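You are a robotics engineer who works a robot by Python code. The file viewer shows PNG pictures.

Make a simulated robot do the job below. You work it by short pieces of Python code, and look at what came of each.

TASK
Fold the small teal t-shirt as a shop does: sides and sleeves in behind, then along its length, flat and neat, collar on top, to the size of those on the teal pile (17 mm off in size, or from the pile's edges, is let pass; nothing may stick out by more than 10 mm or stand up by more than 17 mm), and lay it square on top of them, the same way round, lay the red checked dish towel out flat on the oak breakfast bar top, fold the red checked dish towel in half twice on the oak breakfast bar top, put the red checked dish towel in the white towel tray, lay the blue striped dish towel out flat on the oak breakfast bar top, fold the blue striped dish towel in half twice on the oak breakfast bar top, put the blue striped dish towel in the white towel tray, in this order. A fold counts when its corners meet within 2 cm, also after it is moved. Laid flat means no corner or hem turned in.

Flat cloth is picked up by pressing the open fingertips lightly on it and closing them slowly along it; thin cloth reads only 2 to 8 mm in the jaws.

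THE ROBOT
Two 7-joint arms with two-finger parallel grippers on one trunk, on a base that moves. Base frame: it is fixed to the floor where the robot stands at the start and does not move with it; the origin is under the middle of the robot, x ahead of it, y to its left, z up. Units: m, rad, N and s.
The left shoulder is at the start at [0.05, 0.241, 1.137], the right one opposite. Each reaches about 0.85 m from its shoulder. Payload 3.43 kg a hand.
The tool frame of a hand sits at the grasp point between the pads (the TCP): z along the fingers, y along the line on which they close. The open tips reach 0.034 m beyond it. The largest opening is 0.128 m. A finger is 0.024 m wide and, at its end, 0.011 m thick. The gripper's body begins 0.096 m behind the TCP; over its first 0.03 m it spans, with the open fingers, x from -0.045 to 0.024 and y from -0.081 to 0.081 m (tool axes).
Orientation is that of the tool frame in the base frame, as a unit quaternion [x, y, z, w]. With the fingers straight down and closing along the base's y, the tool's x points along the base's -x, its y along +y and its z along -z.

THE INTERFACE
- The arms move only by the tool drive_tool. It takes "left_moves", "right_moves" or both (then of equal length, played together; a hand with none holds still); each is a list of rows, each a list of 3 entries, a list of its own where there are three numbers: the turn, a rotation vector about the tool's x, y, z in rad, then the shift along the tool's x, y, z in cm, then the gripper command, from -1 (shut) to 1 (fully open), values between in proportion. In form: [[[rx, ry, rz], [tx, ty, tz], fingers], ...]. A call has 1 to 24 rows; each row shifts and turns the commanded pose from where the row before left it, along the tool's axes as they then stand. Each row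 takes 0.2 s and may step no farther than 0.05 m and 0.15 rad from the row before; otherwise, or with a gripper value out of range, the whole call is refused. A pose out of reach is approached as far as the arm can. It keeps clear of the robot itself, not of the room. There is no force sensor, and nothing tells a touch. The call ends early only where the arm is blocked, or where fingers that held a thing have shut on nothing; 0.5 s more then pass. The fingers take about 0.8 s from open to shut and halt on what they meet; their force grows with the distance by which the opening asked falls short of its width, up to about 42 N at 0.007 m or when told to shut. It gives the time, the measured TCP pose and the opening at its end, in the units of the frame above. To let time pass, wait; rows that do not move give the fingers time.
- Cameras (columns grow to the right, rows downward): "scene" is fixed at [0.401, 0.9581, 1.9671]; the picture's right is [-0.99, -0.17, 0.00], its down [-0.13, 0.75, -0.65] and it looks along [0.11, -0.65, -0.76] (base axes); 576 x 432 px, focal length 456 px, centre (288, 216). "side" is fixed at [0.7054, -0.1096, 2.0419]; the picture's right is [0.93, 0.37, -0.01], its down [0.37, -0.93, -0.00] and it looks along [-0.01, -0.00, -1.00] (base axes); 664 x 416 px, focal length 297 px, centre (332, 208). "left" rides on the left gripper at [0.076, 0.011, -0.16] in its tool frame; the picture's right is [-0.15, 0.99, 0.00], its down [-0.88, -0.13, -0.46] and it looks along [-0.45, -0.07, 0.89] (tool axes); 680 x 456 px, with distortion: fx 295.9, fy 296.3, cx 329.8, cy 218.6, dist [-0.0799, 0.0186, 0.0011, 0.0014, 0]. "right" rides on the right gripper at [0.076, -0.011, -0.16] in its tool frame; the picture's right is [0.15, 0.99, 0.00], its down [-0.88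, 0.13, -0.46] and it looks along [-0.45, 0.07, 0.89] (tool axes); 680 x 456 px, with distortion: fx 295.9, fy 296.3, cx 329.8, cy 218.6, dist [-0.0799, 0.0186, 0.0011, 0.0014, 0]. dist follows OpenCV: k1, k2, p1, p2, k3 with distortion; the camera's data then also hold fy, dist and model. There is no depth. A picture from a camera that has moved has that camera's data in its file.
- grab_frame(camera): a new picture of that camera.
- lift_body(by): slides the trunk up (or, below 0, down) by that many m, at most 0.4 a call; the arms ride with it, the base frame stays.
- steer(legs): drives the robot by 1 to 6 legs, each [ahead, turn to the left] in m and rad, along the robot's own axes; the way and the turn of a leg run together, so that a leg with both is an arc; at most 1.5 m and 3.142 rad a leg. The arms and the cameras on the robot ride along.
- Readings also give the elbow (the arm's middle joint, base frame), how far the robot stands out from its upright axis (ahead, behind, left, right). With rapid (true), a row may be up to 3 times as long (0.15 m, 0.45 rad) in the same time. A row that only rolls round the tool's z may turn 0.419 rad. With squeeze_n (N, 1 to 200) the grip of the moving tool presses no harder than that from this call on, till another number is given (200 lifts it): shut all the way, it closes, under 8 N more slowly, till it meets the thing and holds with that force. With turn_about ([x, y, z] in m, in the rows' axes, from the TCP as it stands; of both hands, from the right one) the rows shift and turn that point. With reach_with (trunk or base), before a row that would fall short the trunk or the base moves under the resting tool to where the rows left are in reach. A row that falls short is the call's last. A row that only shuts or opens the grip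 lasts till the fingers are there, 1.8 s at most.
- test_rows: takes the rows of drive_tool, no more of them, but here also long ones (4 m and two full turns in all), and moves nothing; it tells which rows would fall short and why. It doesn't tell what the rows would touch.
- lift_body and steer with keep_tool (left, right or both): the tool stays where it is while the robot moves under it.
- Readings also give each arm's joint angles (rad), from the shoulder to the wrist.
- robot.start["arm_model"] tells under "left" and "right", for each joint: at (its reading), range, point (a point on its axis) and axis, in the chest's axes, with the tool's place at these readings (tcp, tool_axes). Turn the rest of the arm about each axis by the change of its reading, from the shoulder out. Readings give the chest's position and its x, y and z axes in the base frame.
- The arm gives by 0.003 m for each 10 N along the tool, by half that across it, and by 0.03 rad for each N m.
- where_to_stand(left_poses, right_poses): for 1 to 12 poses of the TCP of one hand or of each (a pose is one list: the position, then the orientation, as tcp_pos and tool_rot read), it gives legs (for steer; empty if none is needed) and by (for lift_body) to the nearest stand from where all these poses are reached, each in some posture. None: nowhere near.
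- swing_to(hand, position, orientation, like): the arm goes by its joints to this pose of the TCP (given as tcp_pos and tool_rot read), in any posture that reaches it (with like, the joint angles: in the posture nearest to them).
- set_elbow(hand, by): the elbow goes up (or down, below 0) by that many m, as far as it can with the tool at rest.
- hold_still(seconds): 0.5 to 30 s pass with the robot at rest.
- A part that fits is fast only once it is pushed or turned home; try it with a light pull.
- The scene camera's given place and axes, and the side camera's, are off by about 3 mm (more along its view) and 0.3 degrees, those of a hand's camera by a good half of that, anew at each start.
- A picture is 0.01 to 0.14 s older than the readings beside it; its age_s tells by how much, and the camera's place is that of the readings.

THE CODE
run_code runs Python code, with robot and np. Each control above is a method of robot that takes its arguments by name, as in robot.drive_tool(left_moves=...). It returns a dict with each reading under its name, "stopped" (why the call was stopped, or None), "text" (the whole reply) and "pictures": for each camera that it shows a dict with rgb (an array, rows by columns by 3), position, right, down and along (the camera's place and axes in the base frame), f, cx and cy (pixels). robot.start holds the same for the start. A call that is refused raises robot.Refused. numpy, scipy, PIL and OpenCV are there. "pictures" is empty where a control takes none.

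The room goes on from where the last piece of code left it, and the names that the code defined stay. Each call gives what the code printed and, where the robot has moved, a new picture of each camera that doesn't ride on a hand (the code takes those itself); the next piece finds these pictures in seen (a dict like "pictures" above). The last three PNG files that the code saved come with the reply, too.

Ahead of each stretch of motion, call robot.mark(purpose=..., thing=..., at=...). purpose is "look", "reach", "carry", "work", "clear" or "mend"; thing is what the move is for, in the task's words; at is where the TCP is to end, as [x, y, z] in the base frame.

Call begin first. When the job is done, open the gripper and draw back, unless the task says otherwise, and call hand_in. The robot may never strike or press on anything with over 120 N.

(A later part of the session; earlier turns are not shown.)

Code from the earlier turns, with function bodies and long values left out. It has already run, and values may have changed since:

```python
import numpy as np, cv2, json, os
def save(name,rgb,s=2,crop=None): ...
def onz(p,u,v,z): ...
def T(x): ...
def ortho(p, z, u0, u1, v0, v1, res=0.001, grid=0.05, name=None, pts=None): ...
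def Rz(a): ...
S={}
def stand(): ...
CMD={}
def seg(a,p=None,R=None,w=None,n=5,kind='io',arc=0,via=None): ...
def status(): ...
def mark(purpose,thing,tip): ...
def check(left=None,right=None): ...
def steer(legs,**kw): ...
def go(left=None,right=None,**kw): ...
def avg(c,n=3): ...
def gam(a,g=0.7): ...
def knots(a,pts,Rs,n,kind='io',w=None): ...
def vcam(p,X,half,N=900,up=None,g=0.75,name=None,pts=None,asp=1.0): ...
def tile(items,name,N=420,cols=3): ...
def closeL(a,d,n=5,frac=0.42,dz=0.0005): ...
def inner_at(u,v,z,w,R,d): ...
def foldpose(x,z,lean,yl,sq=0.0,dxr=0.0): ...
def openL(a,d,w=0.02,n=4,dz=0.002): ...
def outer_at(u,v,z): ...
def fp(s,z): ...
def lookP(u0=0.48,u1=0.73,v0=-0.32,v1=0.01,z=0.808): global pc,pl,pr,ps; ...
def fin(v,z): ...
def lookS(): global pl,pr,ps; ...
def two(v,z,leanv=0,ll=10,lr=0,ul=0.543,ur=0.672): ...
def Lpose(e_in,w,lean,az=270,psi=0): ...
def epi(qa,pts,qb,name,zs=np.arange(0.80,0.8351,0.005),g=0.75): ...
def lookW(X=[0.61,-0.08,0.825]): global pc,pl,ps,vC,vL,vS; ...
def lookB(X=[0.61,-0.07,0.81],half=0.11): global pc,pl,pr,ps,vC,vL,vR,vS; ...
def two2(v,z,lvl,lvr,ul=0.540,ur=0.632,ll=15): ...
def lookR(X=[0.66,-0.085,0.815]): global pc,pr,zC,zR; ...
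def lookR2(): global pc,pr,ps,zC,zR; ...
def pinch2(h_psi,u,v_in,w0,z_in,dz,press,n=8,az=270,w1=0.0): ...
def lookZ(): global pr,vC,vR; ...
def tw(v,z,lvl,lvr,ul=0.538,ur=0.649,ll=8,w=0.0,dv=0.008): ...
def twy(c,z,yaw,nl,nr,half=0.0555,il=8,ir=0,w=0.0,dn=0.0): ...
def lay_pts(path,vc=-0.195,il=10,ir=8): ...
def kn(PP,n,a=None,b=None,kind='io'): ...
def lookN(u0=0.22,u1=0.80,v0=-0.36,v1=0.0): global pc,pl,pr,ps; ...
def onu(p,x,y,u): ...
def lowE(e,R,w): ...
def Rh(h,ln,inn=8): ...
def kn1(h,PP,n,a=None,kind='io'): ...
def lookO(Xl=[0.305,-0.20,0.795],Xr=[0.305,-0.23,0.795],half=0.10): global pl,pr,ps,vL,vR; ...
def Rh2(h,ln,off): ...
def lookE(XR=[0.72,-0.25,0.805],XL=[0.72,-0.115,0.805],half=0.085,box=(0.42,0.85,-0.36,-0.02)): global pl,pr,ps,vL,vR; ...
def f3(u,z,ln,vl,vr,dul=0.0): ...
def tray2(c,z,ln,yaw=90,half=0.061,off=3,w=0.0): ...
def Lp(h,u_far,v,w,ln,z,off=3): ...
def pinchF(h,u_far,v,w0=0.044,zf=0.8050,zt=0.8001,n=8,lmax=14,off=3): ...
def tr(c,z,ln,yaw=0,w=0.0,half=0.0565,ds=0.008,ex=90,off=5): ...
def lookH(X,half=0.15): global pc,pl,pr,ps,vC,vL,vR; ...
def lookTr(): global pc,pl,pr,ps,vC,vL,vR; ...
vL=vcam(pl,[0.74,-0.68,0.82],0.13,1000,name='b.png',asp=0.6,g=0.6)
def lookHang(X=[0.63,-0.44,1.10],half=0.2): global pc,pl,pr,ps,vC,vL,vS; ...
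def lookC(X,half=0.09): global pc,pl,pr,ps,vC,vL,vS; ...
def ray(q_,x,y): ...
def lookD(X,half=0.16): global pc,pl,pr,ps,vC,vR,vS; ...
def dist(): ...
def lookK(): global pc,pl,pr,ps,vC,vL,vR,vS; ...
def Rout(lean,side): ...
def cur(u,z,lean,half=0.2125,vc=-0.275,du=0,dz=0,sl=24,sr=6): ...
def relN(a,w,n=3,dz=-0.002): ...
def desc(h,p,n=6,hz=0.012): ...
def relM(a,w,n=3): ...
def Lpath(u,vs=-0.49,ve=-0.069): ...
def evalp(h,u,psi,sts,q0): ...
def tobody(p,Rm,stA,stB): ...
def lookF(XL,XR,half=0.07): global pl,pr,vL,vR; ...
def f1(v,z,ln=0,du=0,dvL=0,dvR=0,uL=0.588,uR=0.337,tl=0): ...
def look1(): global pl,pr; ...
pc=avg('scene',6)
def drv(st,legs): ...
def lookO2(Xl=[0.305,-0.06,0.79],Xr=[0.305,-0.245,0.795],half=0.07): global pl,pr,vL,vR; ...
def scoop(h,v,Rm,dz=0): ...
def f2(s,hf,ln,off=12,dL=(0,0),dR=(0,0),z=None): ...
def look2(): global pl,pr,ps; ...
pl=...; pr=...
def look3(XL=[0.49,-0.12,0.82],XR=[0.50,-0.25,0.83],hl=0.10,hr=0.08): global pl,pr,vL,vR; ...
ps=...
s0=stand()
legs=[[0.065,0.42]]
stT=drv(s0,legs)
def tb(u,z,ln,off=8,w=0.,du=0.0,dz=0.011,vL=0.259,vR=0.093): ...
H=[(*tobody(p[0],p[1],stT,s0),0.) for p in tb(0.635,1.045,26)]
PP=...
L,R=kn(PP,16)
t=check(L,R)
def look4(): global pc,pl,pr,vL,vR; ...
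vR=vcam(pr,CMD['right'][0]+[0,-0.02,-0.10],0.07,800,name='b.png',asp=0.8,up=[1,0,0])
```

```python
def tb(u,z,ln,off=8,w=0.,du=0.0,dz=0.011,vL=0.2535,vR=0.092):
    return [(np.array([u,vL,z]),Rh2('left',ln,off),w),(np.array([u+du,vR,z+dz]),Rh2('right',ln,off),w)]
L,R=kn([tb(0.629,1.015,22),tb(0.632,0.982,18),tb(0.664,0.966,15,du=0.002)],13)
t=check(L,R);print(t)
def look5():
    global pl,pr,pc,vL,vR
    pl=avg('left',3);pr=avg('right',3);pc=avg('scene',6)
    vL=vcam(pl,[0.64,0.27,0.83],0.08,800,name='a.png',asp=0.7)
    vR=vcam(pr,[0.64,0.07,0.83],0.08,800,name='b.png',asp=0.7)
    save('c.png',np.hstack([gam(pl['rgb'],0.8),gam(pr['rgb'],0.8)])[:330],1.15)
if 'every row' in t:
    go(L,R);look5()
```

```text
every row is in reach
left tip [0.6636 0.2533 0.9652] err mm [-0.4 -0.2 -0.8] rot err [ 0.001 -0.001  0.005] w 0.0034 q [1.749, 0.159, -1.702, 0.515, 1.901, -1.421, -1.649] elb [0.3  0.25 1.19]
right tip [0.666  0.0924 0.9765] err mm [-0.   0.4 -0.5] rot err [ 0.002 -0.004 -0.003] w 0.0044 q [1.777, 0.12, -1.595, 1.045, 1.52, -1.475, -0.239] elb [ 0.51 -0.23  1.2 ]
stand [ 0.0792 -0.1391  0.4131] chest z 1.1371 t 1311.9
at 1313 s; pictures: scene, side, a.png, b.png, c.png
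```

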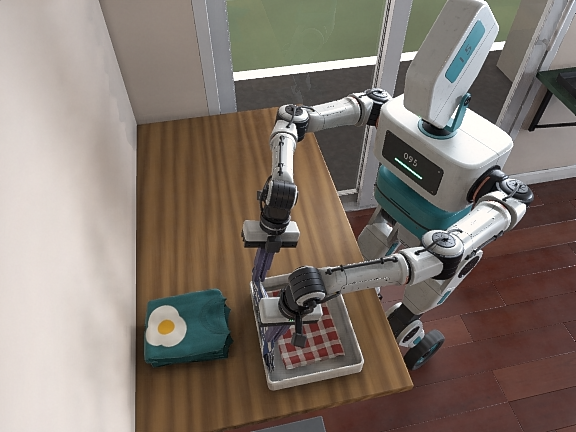

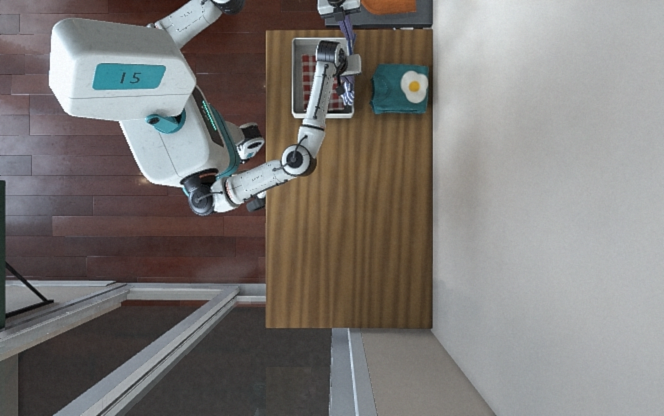

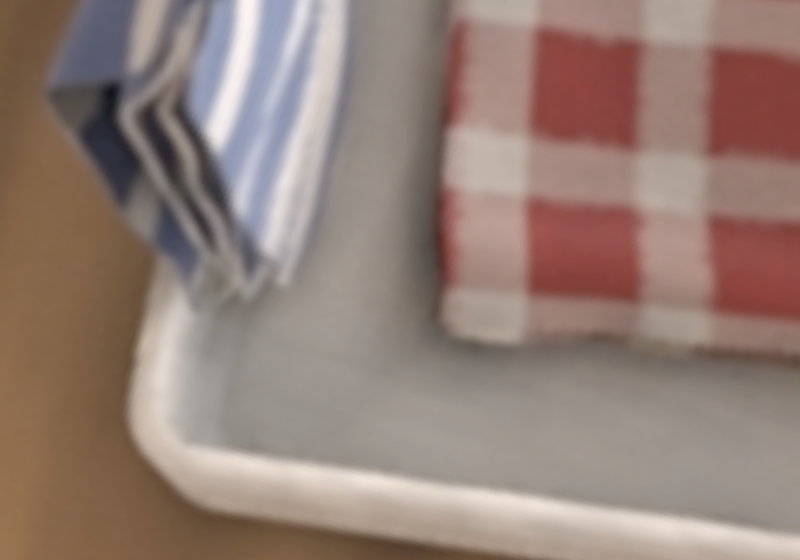

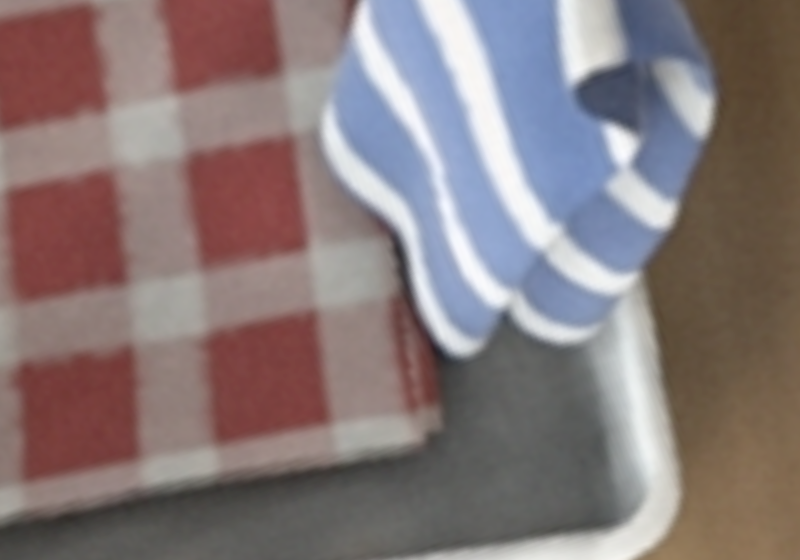

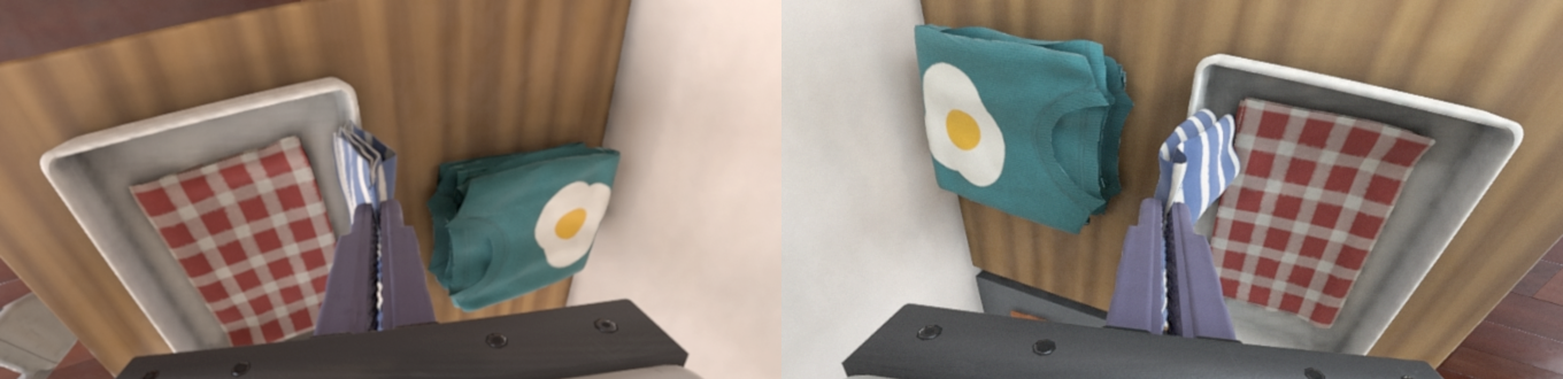

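```python
PP=[tb(0.660,0.940,15,du=0.002,dz=0.010),tb(0.630,0.917,16,du=0.0,dz=0.009),tb(0.588,0.883,17,du=-0.003,dz=0.007),tb(0.540,0.848,17,du=-0.007,dz=0.003),tb(0.497,0.829,16,du=-0.010,dz=0.0)]
L,R=kn(PP,19)
t=check(L,R);print(t)
def look6():
    global pl,pr,pc,ps
    pl=avg('left',3);pr=avg('right',3)
    ortho(pl,0.82,0.42,0.70,0.16,0.33,res=0.0003,grid=0.02,name='a.png')
    ortho(pr,0.82,0.42,0.70,0.0,0.17,res=0.0003,grid=0.02,name='b.png')
    save('c.png',np.hstack([gam(pl['rgb'],0.8),gam(pr['rgb'],0.8)])[:330],1.15)
if 'every row' in t:
    go(L,R);look6()
```

```text
every row is in reach
left tip [0.4965 0.253  0.8286] err mm [-0.5 -0.5 -0.4] rot err [-0.001  0.001  0.002] w 0.0034 q [1.714, 0.82, -1.927, 1.676, 1.667, -1.0, -1.187] elb [0.15 0.39 1.16]
right tip [0.4869 0.0922 0.8285] err mm [-0.1  0.2 -0.5] rot err [-0.003  0.002 -0.002] w 0.0044 q [1.614, 0.093, -1.775, 1.667, 1.281, -1.363, 0.461] elb [ 0.51 -0.22  1.15]
stand [ 0.0793 -0.139   0.4131] chest z 1.1362 t 1317.2
at 1317 s; pictures: scene, side, a.png, b.png, c.png
```

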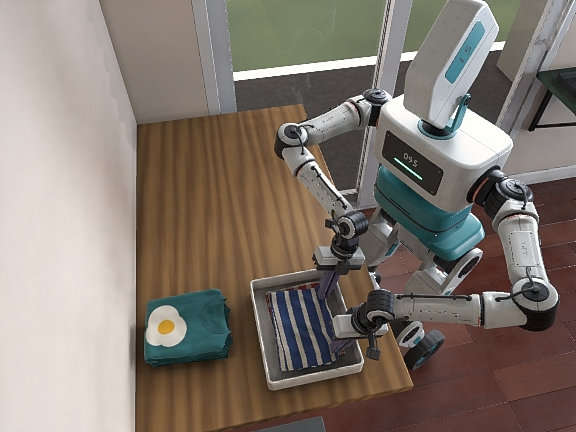

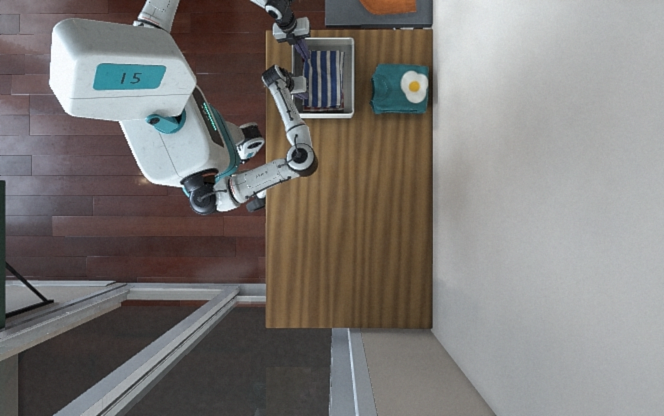

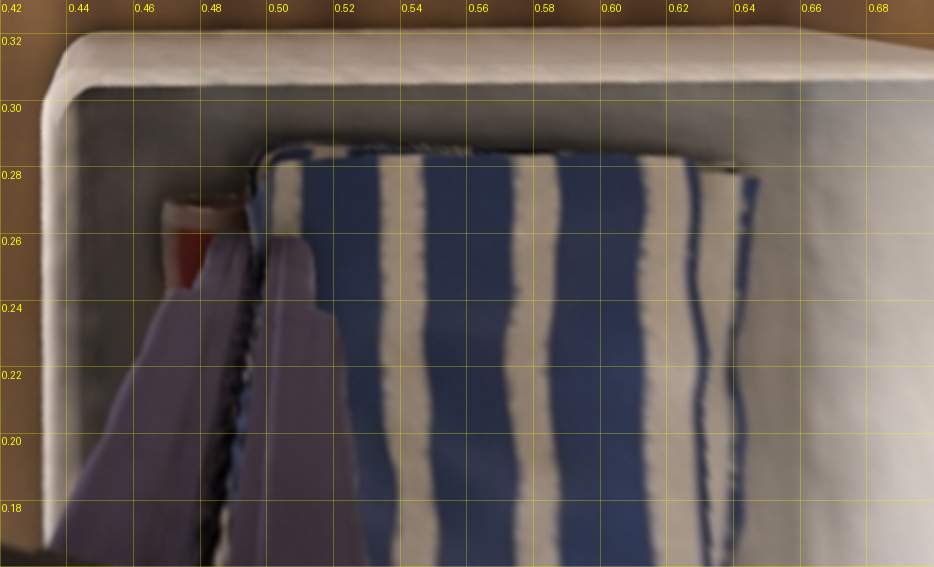

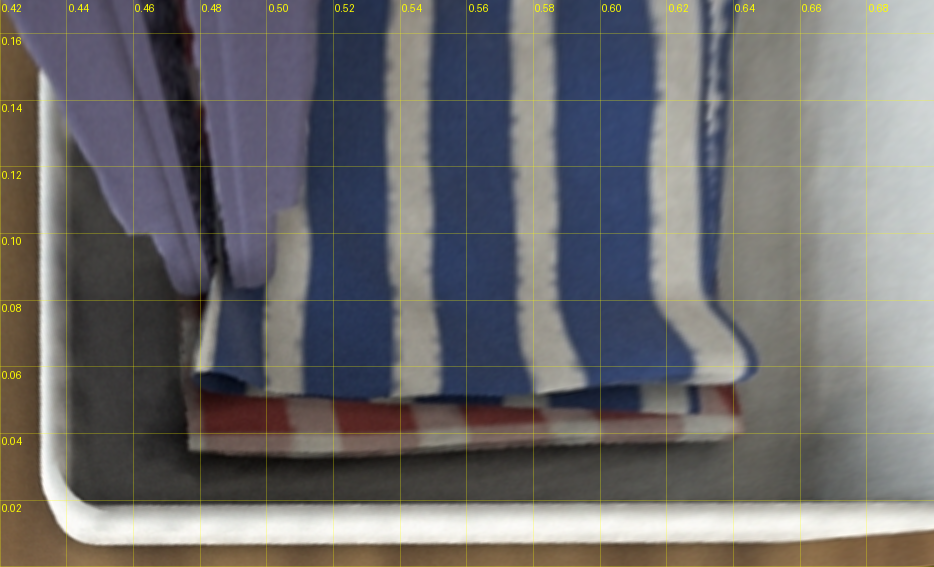

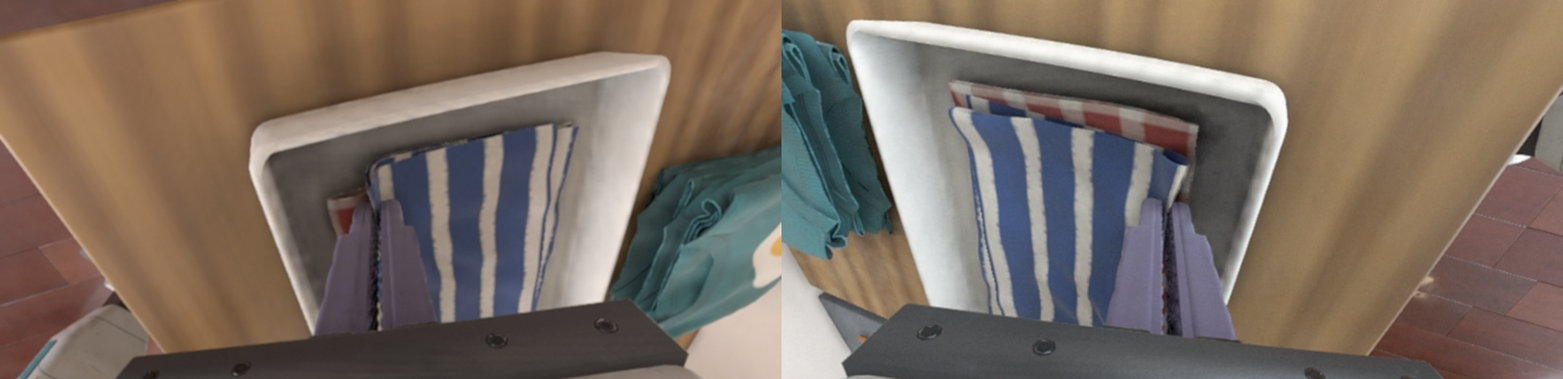

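```python
mark('clear','blue striped dish towel',[0.56,0.255,0.88])
def opn(a,w,du,dz,n=4):
    return [(a[0]+np.array([du,0,dz])*k/n,a[1],w*k/n) for k in range(1,n+1)]
Lo=opn(CMD['left'],0.026,-0.002,0.002);Ro=opn(CMD['right'],0.022,0.003,0.003);Lo+=[Lo[-1]];Ro+=[Ro[-1]]
a=Lo[-1];b=Ro[-1]
L2=knots(a,[a[0]+[-0.007,0,0.03],[0.52,0.256,0.885],[0.585,0.258,0.885]],[a[1],Rh2('left',10,8),Rh2('left',4,8)],12,w=[0.026,0.034,0.04])
R2=knots(b,[b[0]+[-0.007,0,0.03],[0.50,0.085,0.89],[0.535,0.07,0.90]],[b[1],Rh2('right',14,10),Rh2('right',10,12)],12,w=[0.022,0.03,0.04])
t=check(Lo+L2,Ro+R2);print(t)
if 'every row' in t:
    go(Lo+L2,Ro+R2);look6()
```

```text
every row is in reach
left tip [0.5845 0.2573 0.8844] err mm [-0.5 -0.7 -0.6] rot err [-0.002  0.    -0.001] w 0.0391 q [1.7, 0.347, -1.824, 0.874, 1.936, -1.412, -1.506] elb [0.27 0.3  1.17]
right tip [0.5345 0.0706 0.8999] err mm [-0.5  0.6 -0.1] rot err [-0.002  0.001 -0.   ] w 0.0382 q [1.686, 0.297, -1.637, 1.658, 1.466, -1.361, 0.209] elb [ 0.53 -0.28  1.17]
stand [ 0.0792 -0.139   0.4131] chest z 1.1371 t 1321.3
at 1321 s; pictures: scene, side, a.png, b.png, c.png
```

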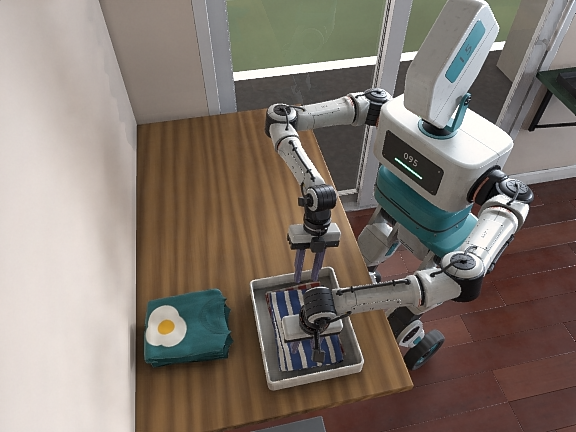

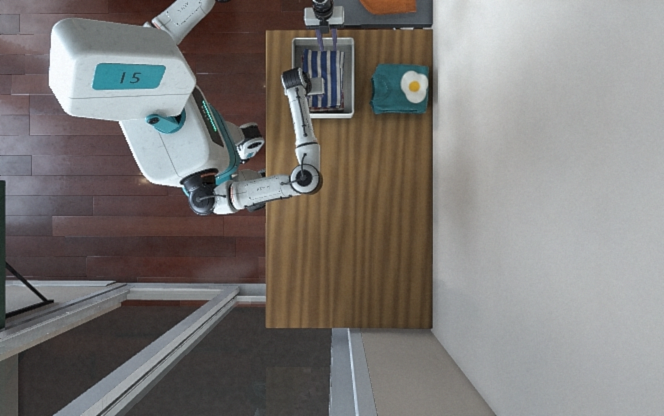

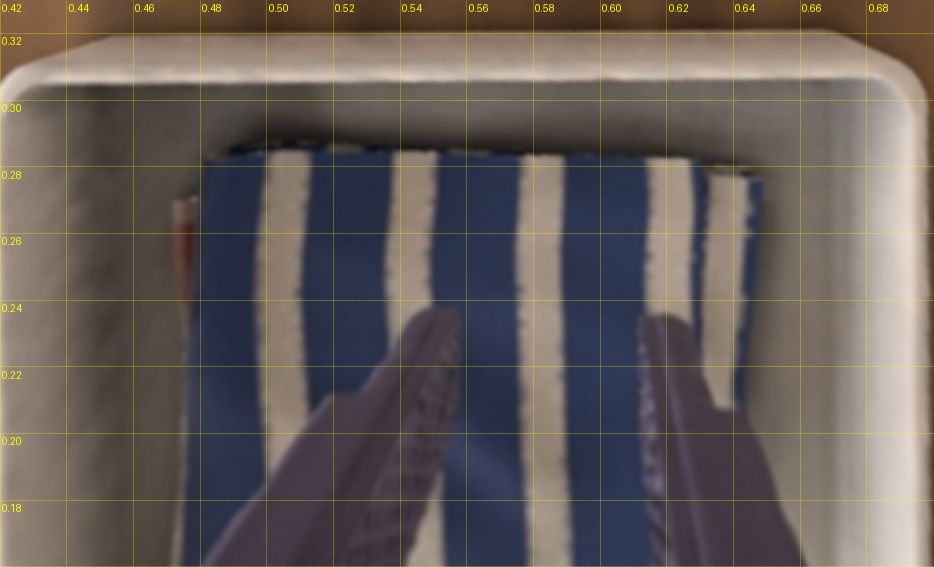

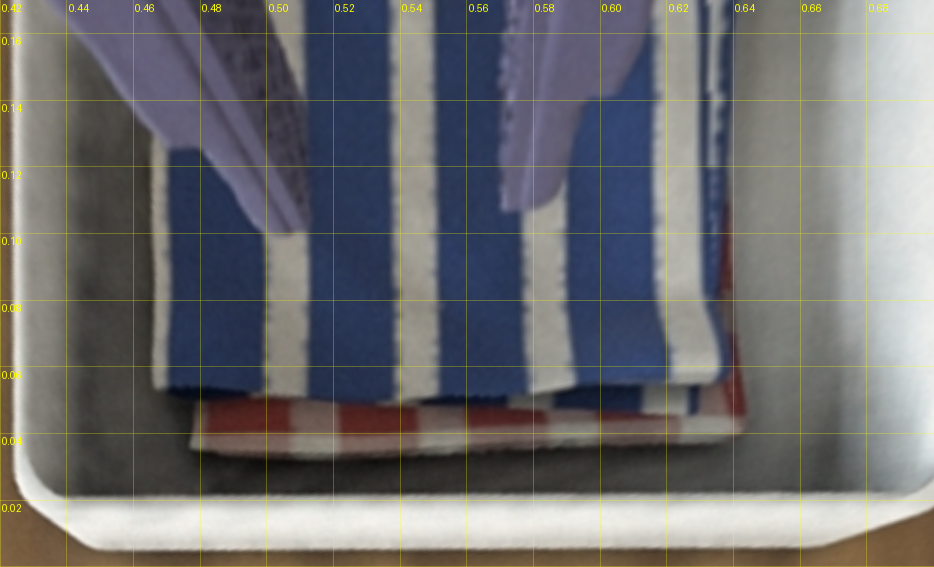

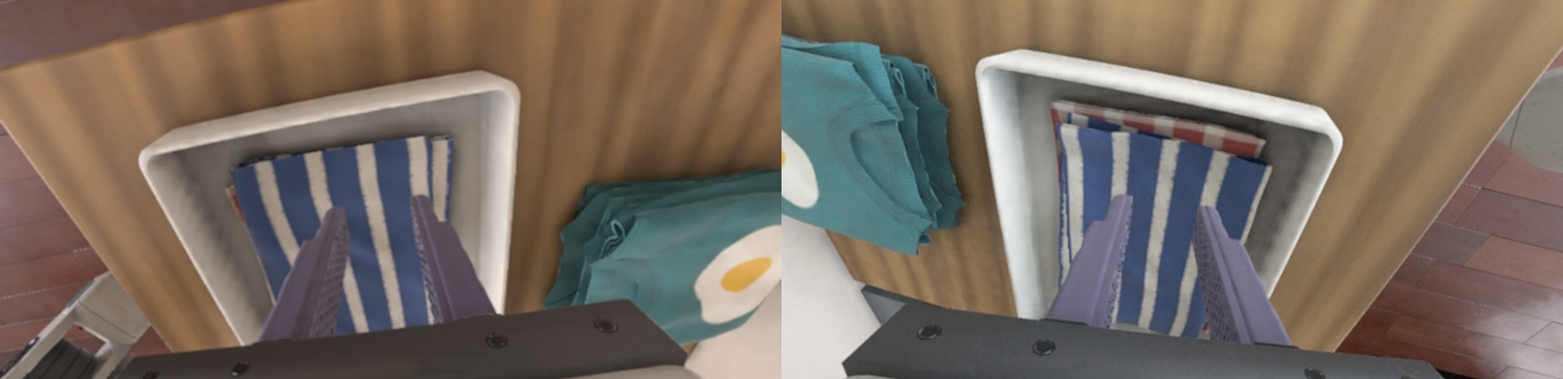

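```python
pl=avg('left',8);pc=avg('scene',10)
vL=vcam(pl,[0.63,0.275,0.82],0.035,900,name='a.png',asp=0.6,g=0.55)
vL2=vcam(pl,[0.51,0.275,0.82],0.045,900,name='b.png',asp=0.6,g=0.55)
vC=vcam(pc,[0.56,0.2,0.82],0.14,900,name='c.png',asp=0.8,g=0.7)
print(T(pl['position']))
```

```text
[0.5834 0.3599 1.0664]
at 1321 s; pictures: a.png, b.png, c.png
```

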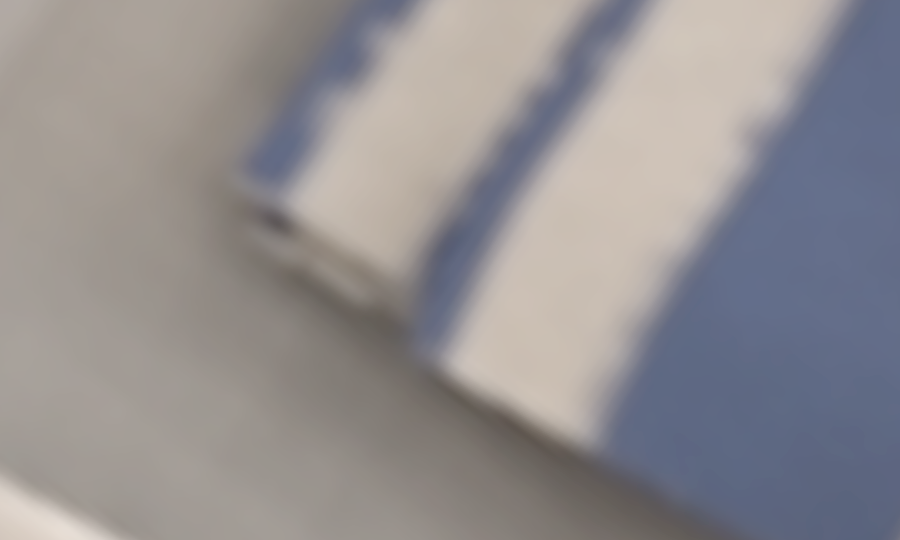

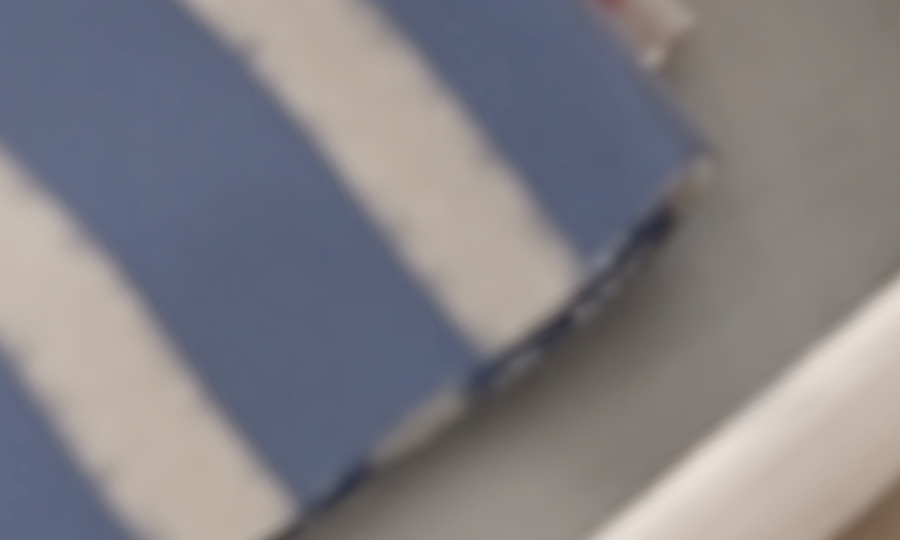

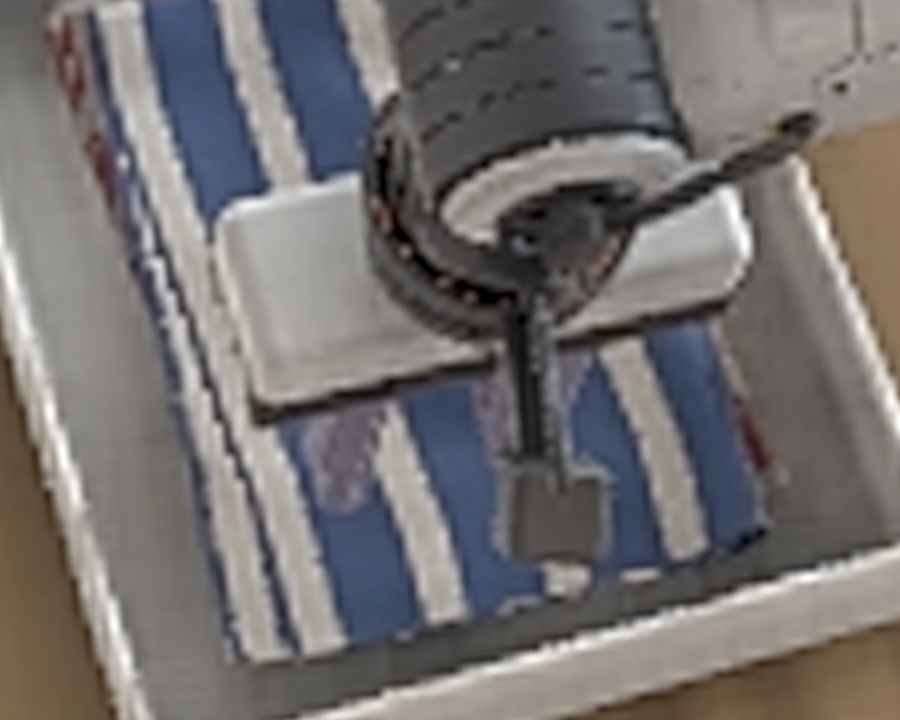

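```python
mark('mend','blue striped dish towel',[0.620,0.262,0.816])
Rs=Rh2('left',7,3)
L=knots(CMD['left'],[[0.603,0.262,0.845],[0.606,0.262,0.8165]],[Rs,Rs],9,w=[0.0,0.0])
t=check(L+seg(L[-1],[0.622,0.261,0.814],n=3));print(t)
def look7():
    global pl
    pl=avg('left',4)
    ortho(pl,0.818,0.46,0.68,0.20,0.32,res=0.00022,grid=0.02,name='a.png')
if 'every row' in t:
    go(L);look7()
```

```text
every row is in reach
left tip [0.6055 0.2616 0.8168] err mm [-0.5 -0.4  0.3] rot err [-0.006  0.001 -0.004] w 0.0 q [1.607, 0.295, -1.892, 0.85, 1.854, -1.237, -1.478] elb [0.28 0.29 1.14]
right tip [0.5345 0.0704 0.8999] err mm [-0.5  0.4 -0.1] rot err [-0.002  0.001 -0.002] w 0.0382 q [1.686, 0.297, -1.637, 1.658, 1.466, -1.361, 0.211] elb [ 0.53 -0.28  1.17]
stand [ 0.0793 -0.1391  0.4131] chest z 1.1367 t 1323.4
at 1323 s; pictures: scene, side, a.png
```

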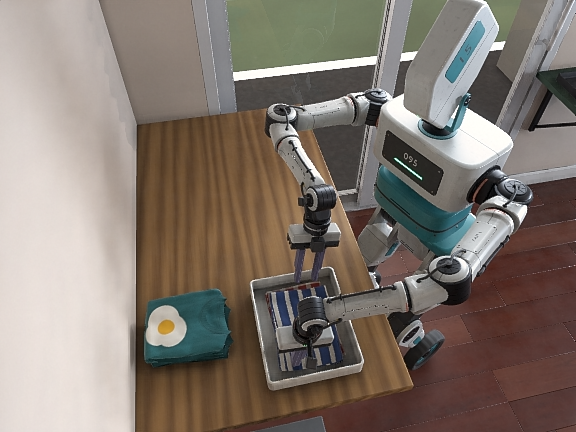

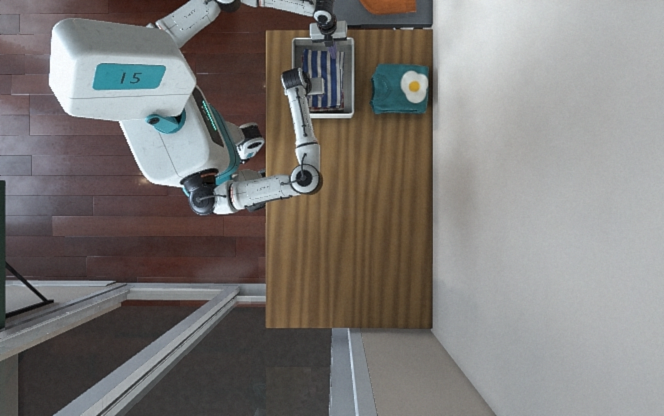

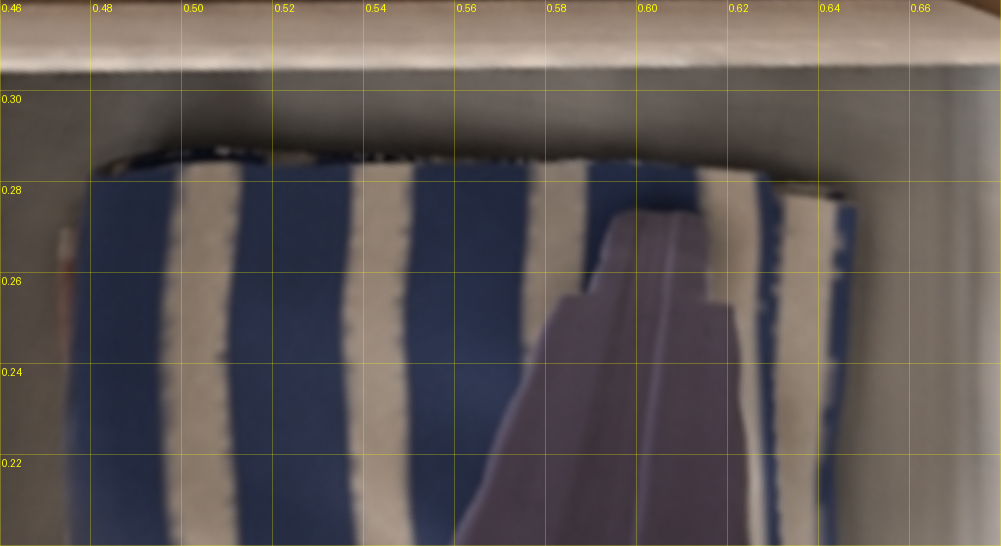

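```python
L=knots(CMD['left'],[[0.607,0.262,0.8155],[0.614,0.261,0.8155]],[Rs,Rs],5)
go(L);look7()
```

```text
left tip [0.6124 0.2606 0.8158] err mm [-1.6 -0.4  0.3] rot err [-0.005  0.004 -0.001] w 0.0 q [1.593, 0.257, -1.881, 0.78, 1.855, -1.251, -1.506] elb [0.28 0.28 1.14]
right tip [0.5344 0.0703 0.8999] err mm [-0.6  0.3 -0.1] rot err [-0.002  0.001 -0.002] w 0.0382 q [1.686, 0.297, -1.637, 1.658, 1.466, -1.361, 0.211] elb [ 0.53 -0.28  1.17]
stand [ 0.0793 -0.139   0.4131] chest z 1.1367 t 1324.9
at 1325 s; pictures: scene, side, a.png
```

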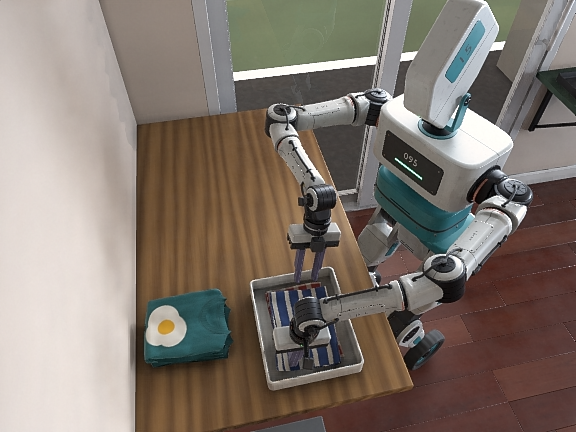

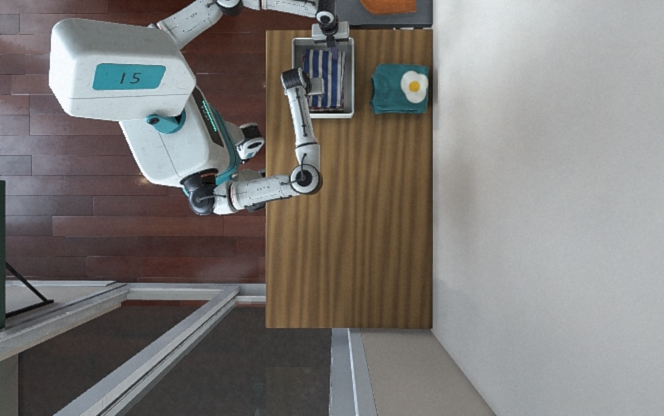

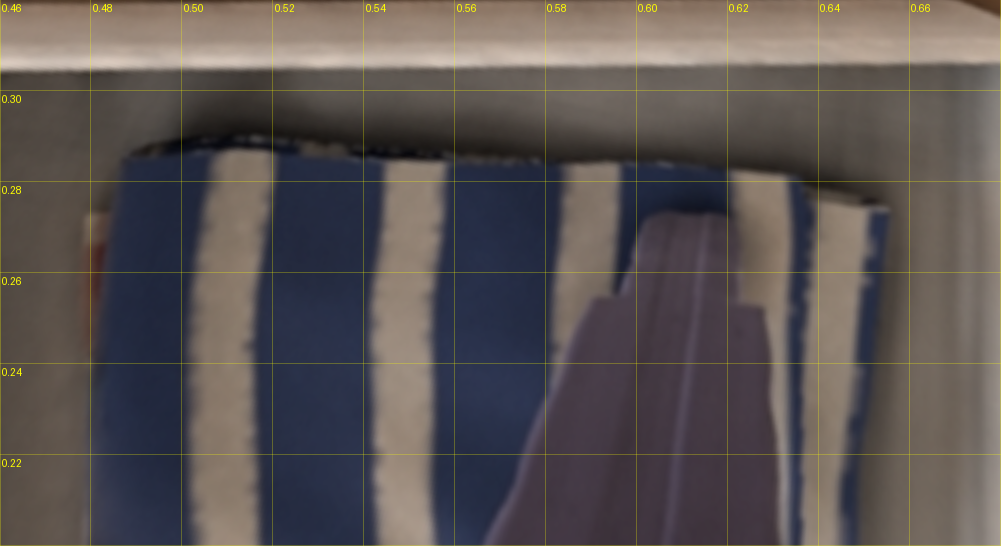

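```python
Rp=Rh2('right',0,10)
R=knots(CMD['right'],[[0.555,0.14,0.875],[0.557,0.158,0.835],[0.557,0.160,0.8145]],[Rh2('right',4,11),Rp,Rp],11,w=[0.07,0.08,0.08])
L=seg(CMD['left'],[0.6125,0.261,0.8168],n=2)
t=check(L,R);print(t)
if 'every row' in t:
    go(L,R)
    L=seg(CMD['left'],[0.6205,0.2605,0.8168],n=4)
    print(check(L));go(L);look7()
```

```text
every row is in reach
left tip [0.612  0.2604 0.8166] err mm [-0.5 -0.6 -0.2] rot err [-0.003  0.    -0.001] w 0.0 q [1.6, 0.264, -1.88, 0.794, 1.855, -1.253, -1.501] elb [0.28 0.28 1.14]
right tip [0.5569 0.16   0.8155] err mm [-0.1 -0.   1. ] rot err [-0.005 -0.004  0.001] w 0.0802 q [1.503, -0.068, -1.651, 0.927, 1.587, -1.302, -0.164] elb [ 0.49 -0.18  1.11]
stand [ 0.0793 -0.139   0.4131] chest z 1.1337 t 1328.1
every row is in reach
left tip [0.6189 0.2598 0.8162] err mm [-1.6 -0.7 -0.6] rot err [-0.006  0.001 -0.001] w 0.0 q [1.587, 0.225, -1.871, 0.721, 1.861, -1.267, -1.534] elb [0.29 0.27 1.13]
right tip [0.5571 0.1601 0.8155] err mm [0.1 0.1 1. ] rot err [-0.004 -0.006  0.001] w 0.0802 q [1.503, -0.068, -1.651, 0.927, 1.587, -1.302, -0.162] elb [ 0.49 -0.18  1.11]
stand [ 0.0793 -0.1391  0.4131] chest z 1.1337 t 1329.3
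at 1329 s; pictures: scene, side, a.png
```

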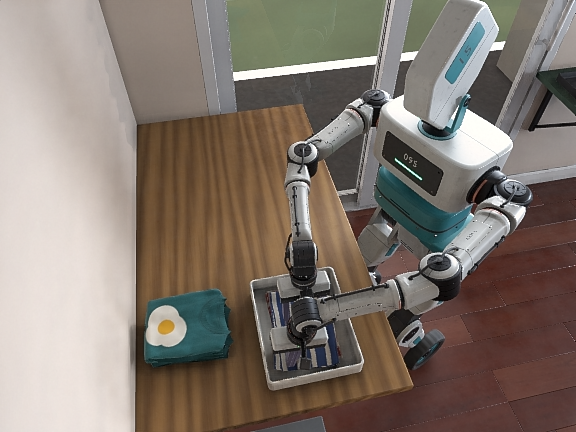

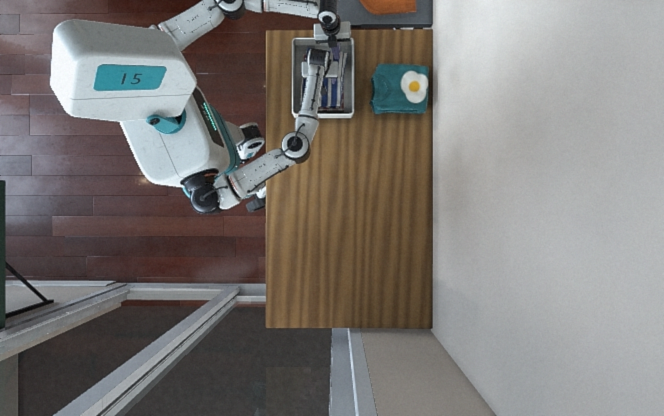

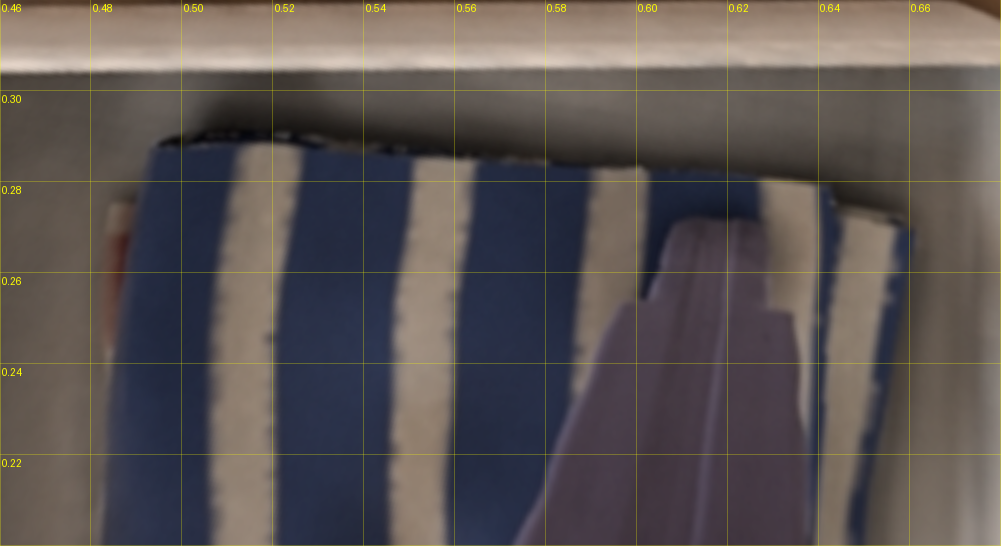

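```python
L=seg(CMD['left'],[0.6045,0.2615,0.8165],n=5)
go(L)
L=knots(CMD['left'],[[0.604,0.2615,0.835],[0.612,0.262,0.866]],[Rs,Rh2('left',6,3)],7,w=[0.004,0.022])
R=knots(CMD['right'],[[0.555,0.158,0.84],[0.53,0.10,0.92],[0.47,-0.06,0.96]],[Rp,Rh2('right',10,10),Rh2('right',20,5)],14,w=[0.08,0.08,0.08])
t=check(L,R);print(t)
if 'every row' in t:
    go(L,R)
    steer([[0.05,-0.36]],keep_tool='left');status()
    look7()
    vL=vcam(pl,[0.63,0.27,0.82],0.04,900,name='b.png',asp=0.6,g=0.55)
```

```text
left tip [0.6039 0.2604 0.8164] err mm [-0.6 -1.1 -0.1] rot err [-0.005 -0.001 -0.001] w 0.0 q [1.609, 0.305, -1.878, 0.871, 1.836, -1.241, -1.464] elb [0.28 0.29 1.14]
right tip [0.5568 0.1602 0.8155] err mm [-0.2  0.2  1. ] rot err [-0.003 -0.003  0.001] w 0.0802 q [1.503, -0.068, -1.651, 0.927, 1.587, -1.302, -0.164] elb [ 0.49 -0.18  1.11]
stand [ 0.0793 -0.1391  0.4131] chest z 1.1337 t 1330.5
every row is in reach
left tip [0.6118 0.2613 0.8649] err mm [-0.2 -0.7 -1.1] rot err [-0.001 -0.002 -0.001] w 0.022 q [1.674, 0.257, -1.862, 0.782, 1.878, -1.347, -1.503] elb [0.28 0.28 1.16]
right tip [ 0.4697 -0.0595  0.9601] err mm [-0.3  0.5  0.1] rot err [ 0.007 -0.003 -0.004] w 0.0802 q [1.913, 0.487, -1.606, 2.229, 1.539, -1.6, 0.567] elb [ 0.52 -0.35  1.23]
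stand [ 0.0793 -0.139   0.4131] chest z 1.1367 t 1333.8
left tip [0.6117 0.2612 0.8646] err mm [0. 0. 0.] rot err [0. 0. 0.] w 0.022 q [1.885, 1.079, -2.007, 1.635, 1.716, -1.285, -1.117] elb [0.31 0.39 1.18]
right tip [ 0.5203 -0.1892  0.9591] err mm [0. 0. 0.] rot err [0. 0. 0.] w 0.0802 q [1.906, 0.483, -1.604, 2.222, 1.541, -1.606, 0.562] elb [ 0.47 -0.48  1.23]
stand [ 0.1313 -0.1259  0.0611] chest z 1.1372 t 1337.4
at 1337 s; pictures: scene, side, a.png, b.png
```

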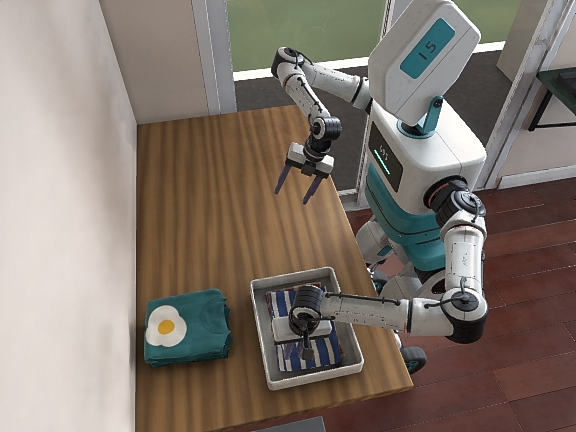

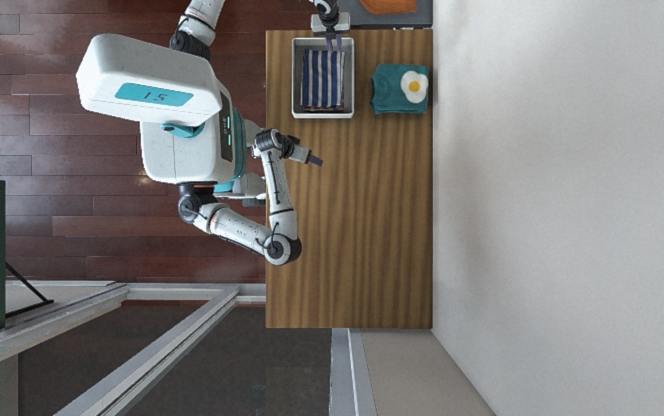

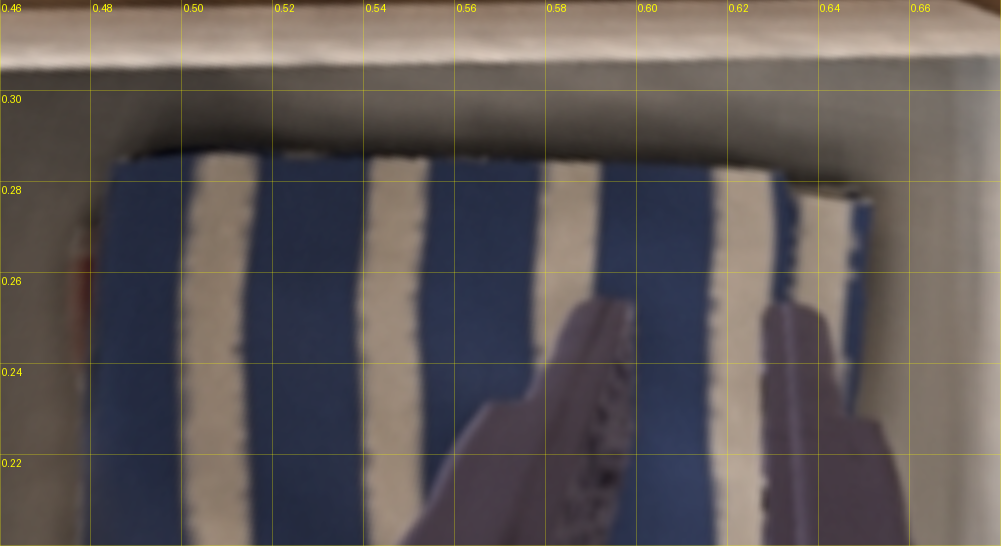

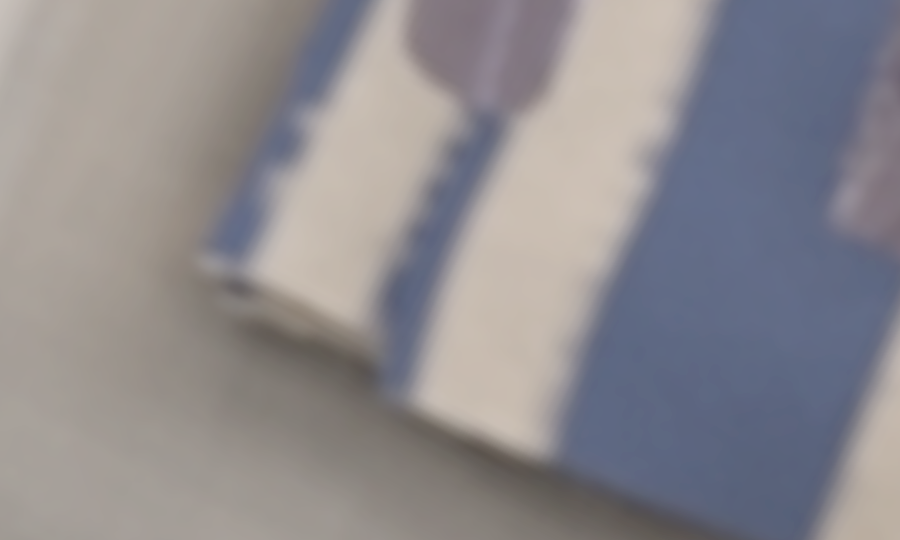

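```python
def Np(u,z,w,ln,v=0.262,off=2):
    Rm=Rh2('left',ln,off);y=Rm[:,1]*np.sign(Rm[0,1])
    return (np.array([u,v,z])+y*w/2,Rm,w)
w0=0.023
L=kn1('left',[Np(0.629,0.835,w0,6),Np(0.631,0.8160,w0,6)],7)
L+=seg(L[-1],*Np(0.615,0.8160,w0,6),n=5)
L+=seg(L[-1],*Np(0.615,0.8150,w0,-11),n=6)
t=check(L);print(t)
if 'every row' in t:
    go(L);look7()
    vL=vcam(pl,[0.625,0.27,0.818],0.04,900,name='b.png',asp=0.6,g=0.55)
```

```text
every row is in reach
left tip [0.6263 0.2614 0.8132] err mm [-0.  -0.6  0.4] rot err [ 0.     0.002 -0.   ] w 0.022 q [1.689, 0.75, -2.009, 1.126, 1.894, -1.468, -1.318] elb [0.39 0.33 1.16]
right tip [ 0.5204 -0.1896  0.9592] err mm [ 0.1 -0.4  0.1] rot err [0. 0. 0.] w 0.0802 q [1.908, 0.483, -1.604, 2.222, 1.543, -1.606, 0.562] elb [ 0.47 -0.48  1.23]
stand [ 0.1313 -0.1259  0.0611] chest z 1.1367 t 1341.4
at 1341 s; pictures: scene, side, a.png, b.png
```

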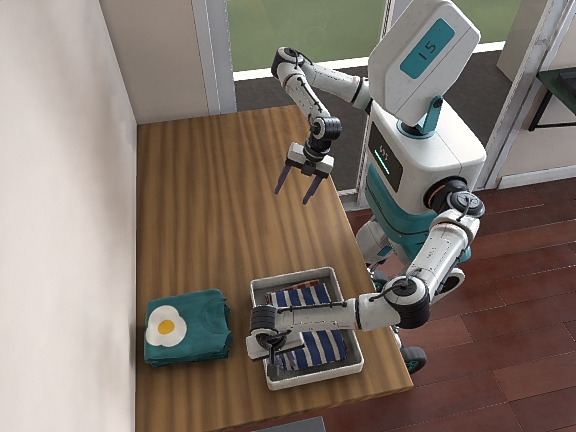

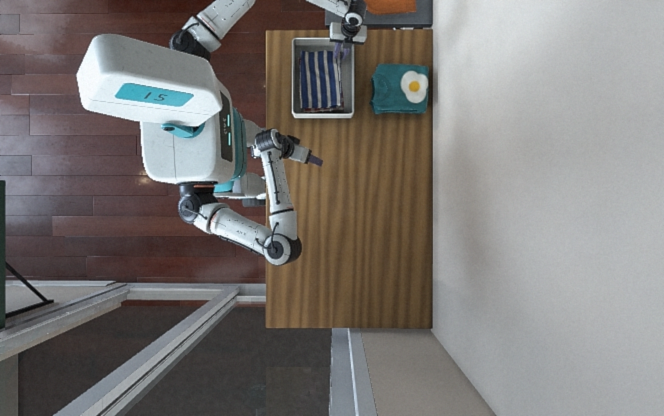

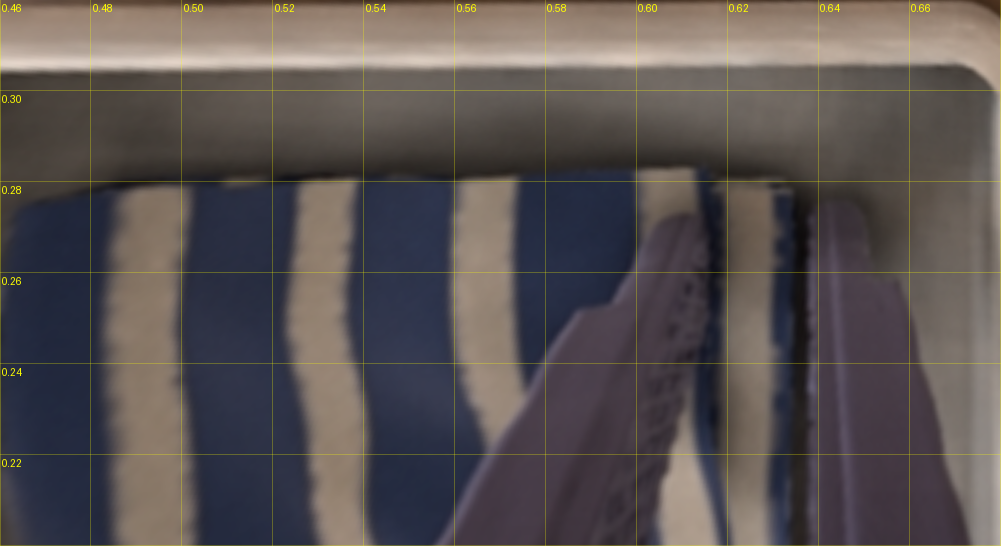

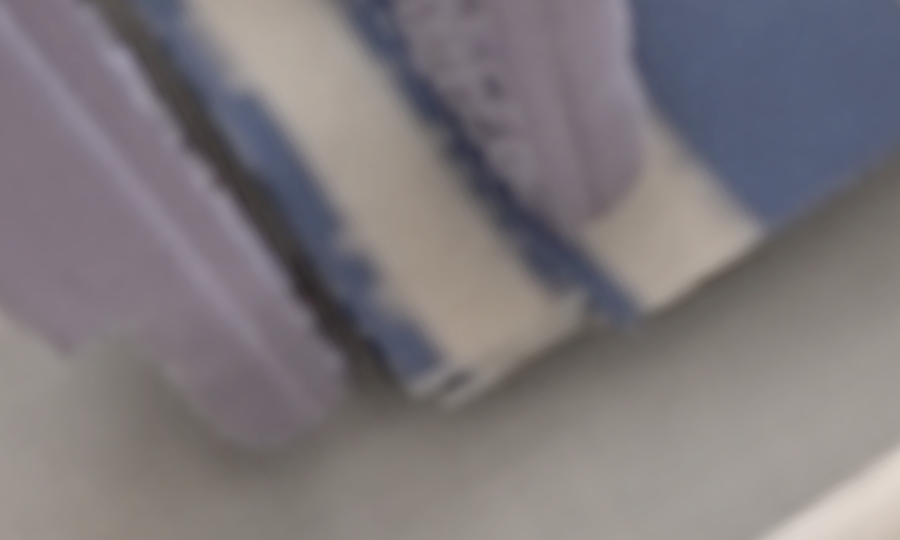

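```python
L=[]
for w,ln in [(0.019,-11.5),(0.015,-12.5),(0.011,-14),(0.007,-15)]:
    p=Np(0.6372-w*np.cos(np.radians(ln)),0.8149,w,ln);L+=[p,p]
t=check(L);print(t)
if 'every row' in t:
    go(L);look7()
    vL=vcam(pl,[0.625,0.27,0.818],0.04,900,name='b.png',asp=0.6,g=0.55)
```

```text
every row is in reach
left tip [0.634  0.2611 0.815 ] err mm [ 0.2 -0.9  1. ] rot err [0.001 0.003 0.001] w 0.0065 q [1.648, 0.646, -1.997, 0.932, 1.934, -1.562, -1.398] elb [0.42 0.3  1.15]
right tip [ 0.5203 -0.1897  0.9591] err mm [ 0.  -0.5 -0. ] rot err [ 0.     0.    -0.001] w 0.0802 q [1.908, 0.483, -1.604, 2.222, 1.543, -1.606, 0.562] elb [ 0.47 -0.48  1.23]
stand [ 0.1313 -0.1259  0.0611] chest z 1.1367 t 1343.1
at 1343 s; pictures: scene, side, a.png, b.png
```

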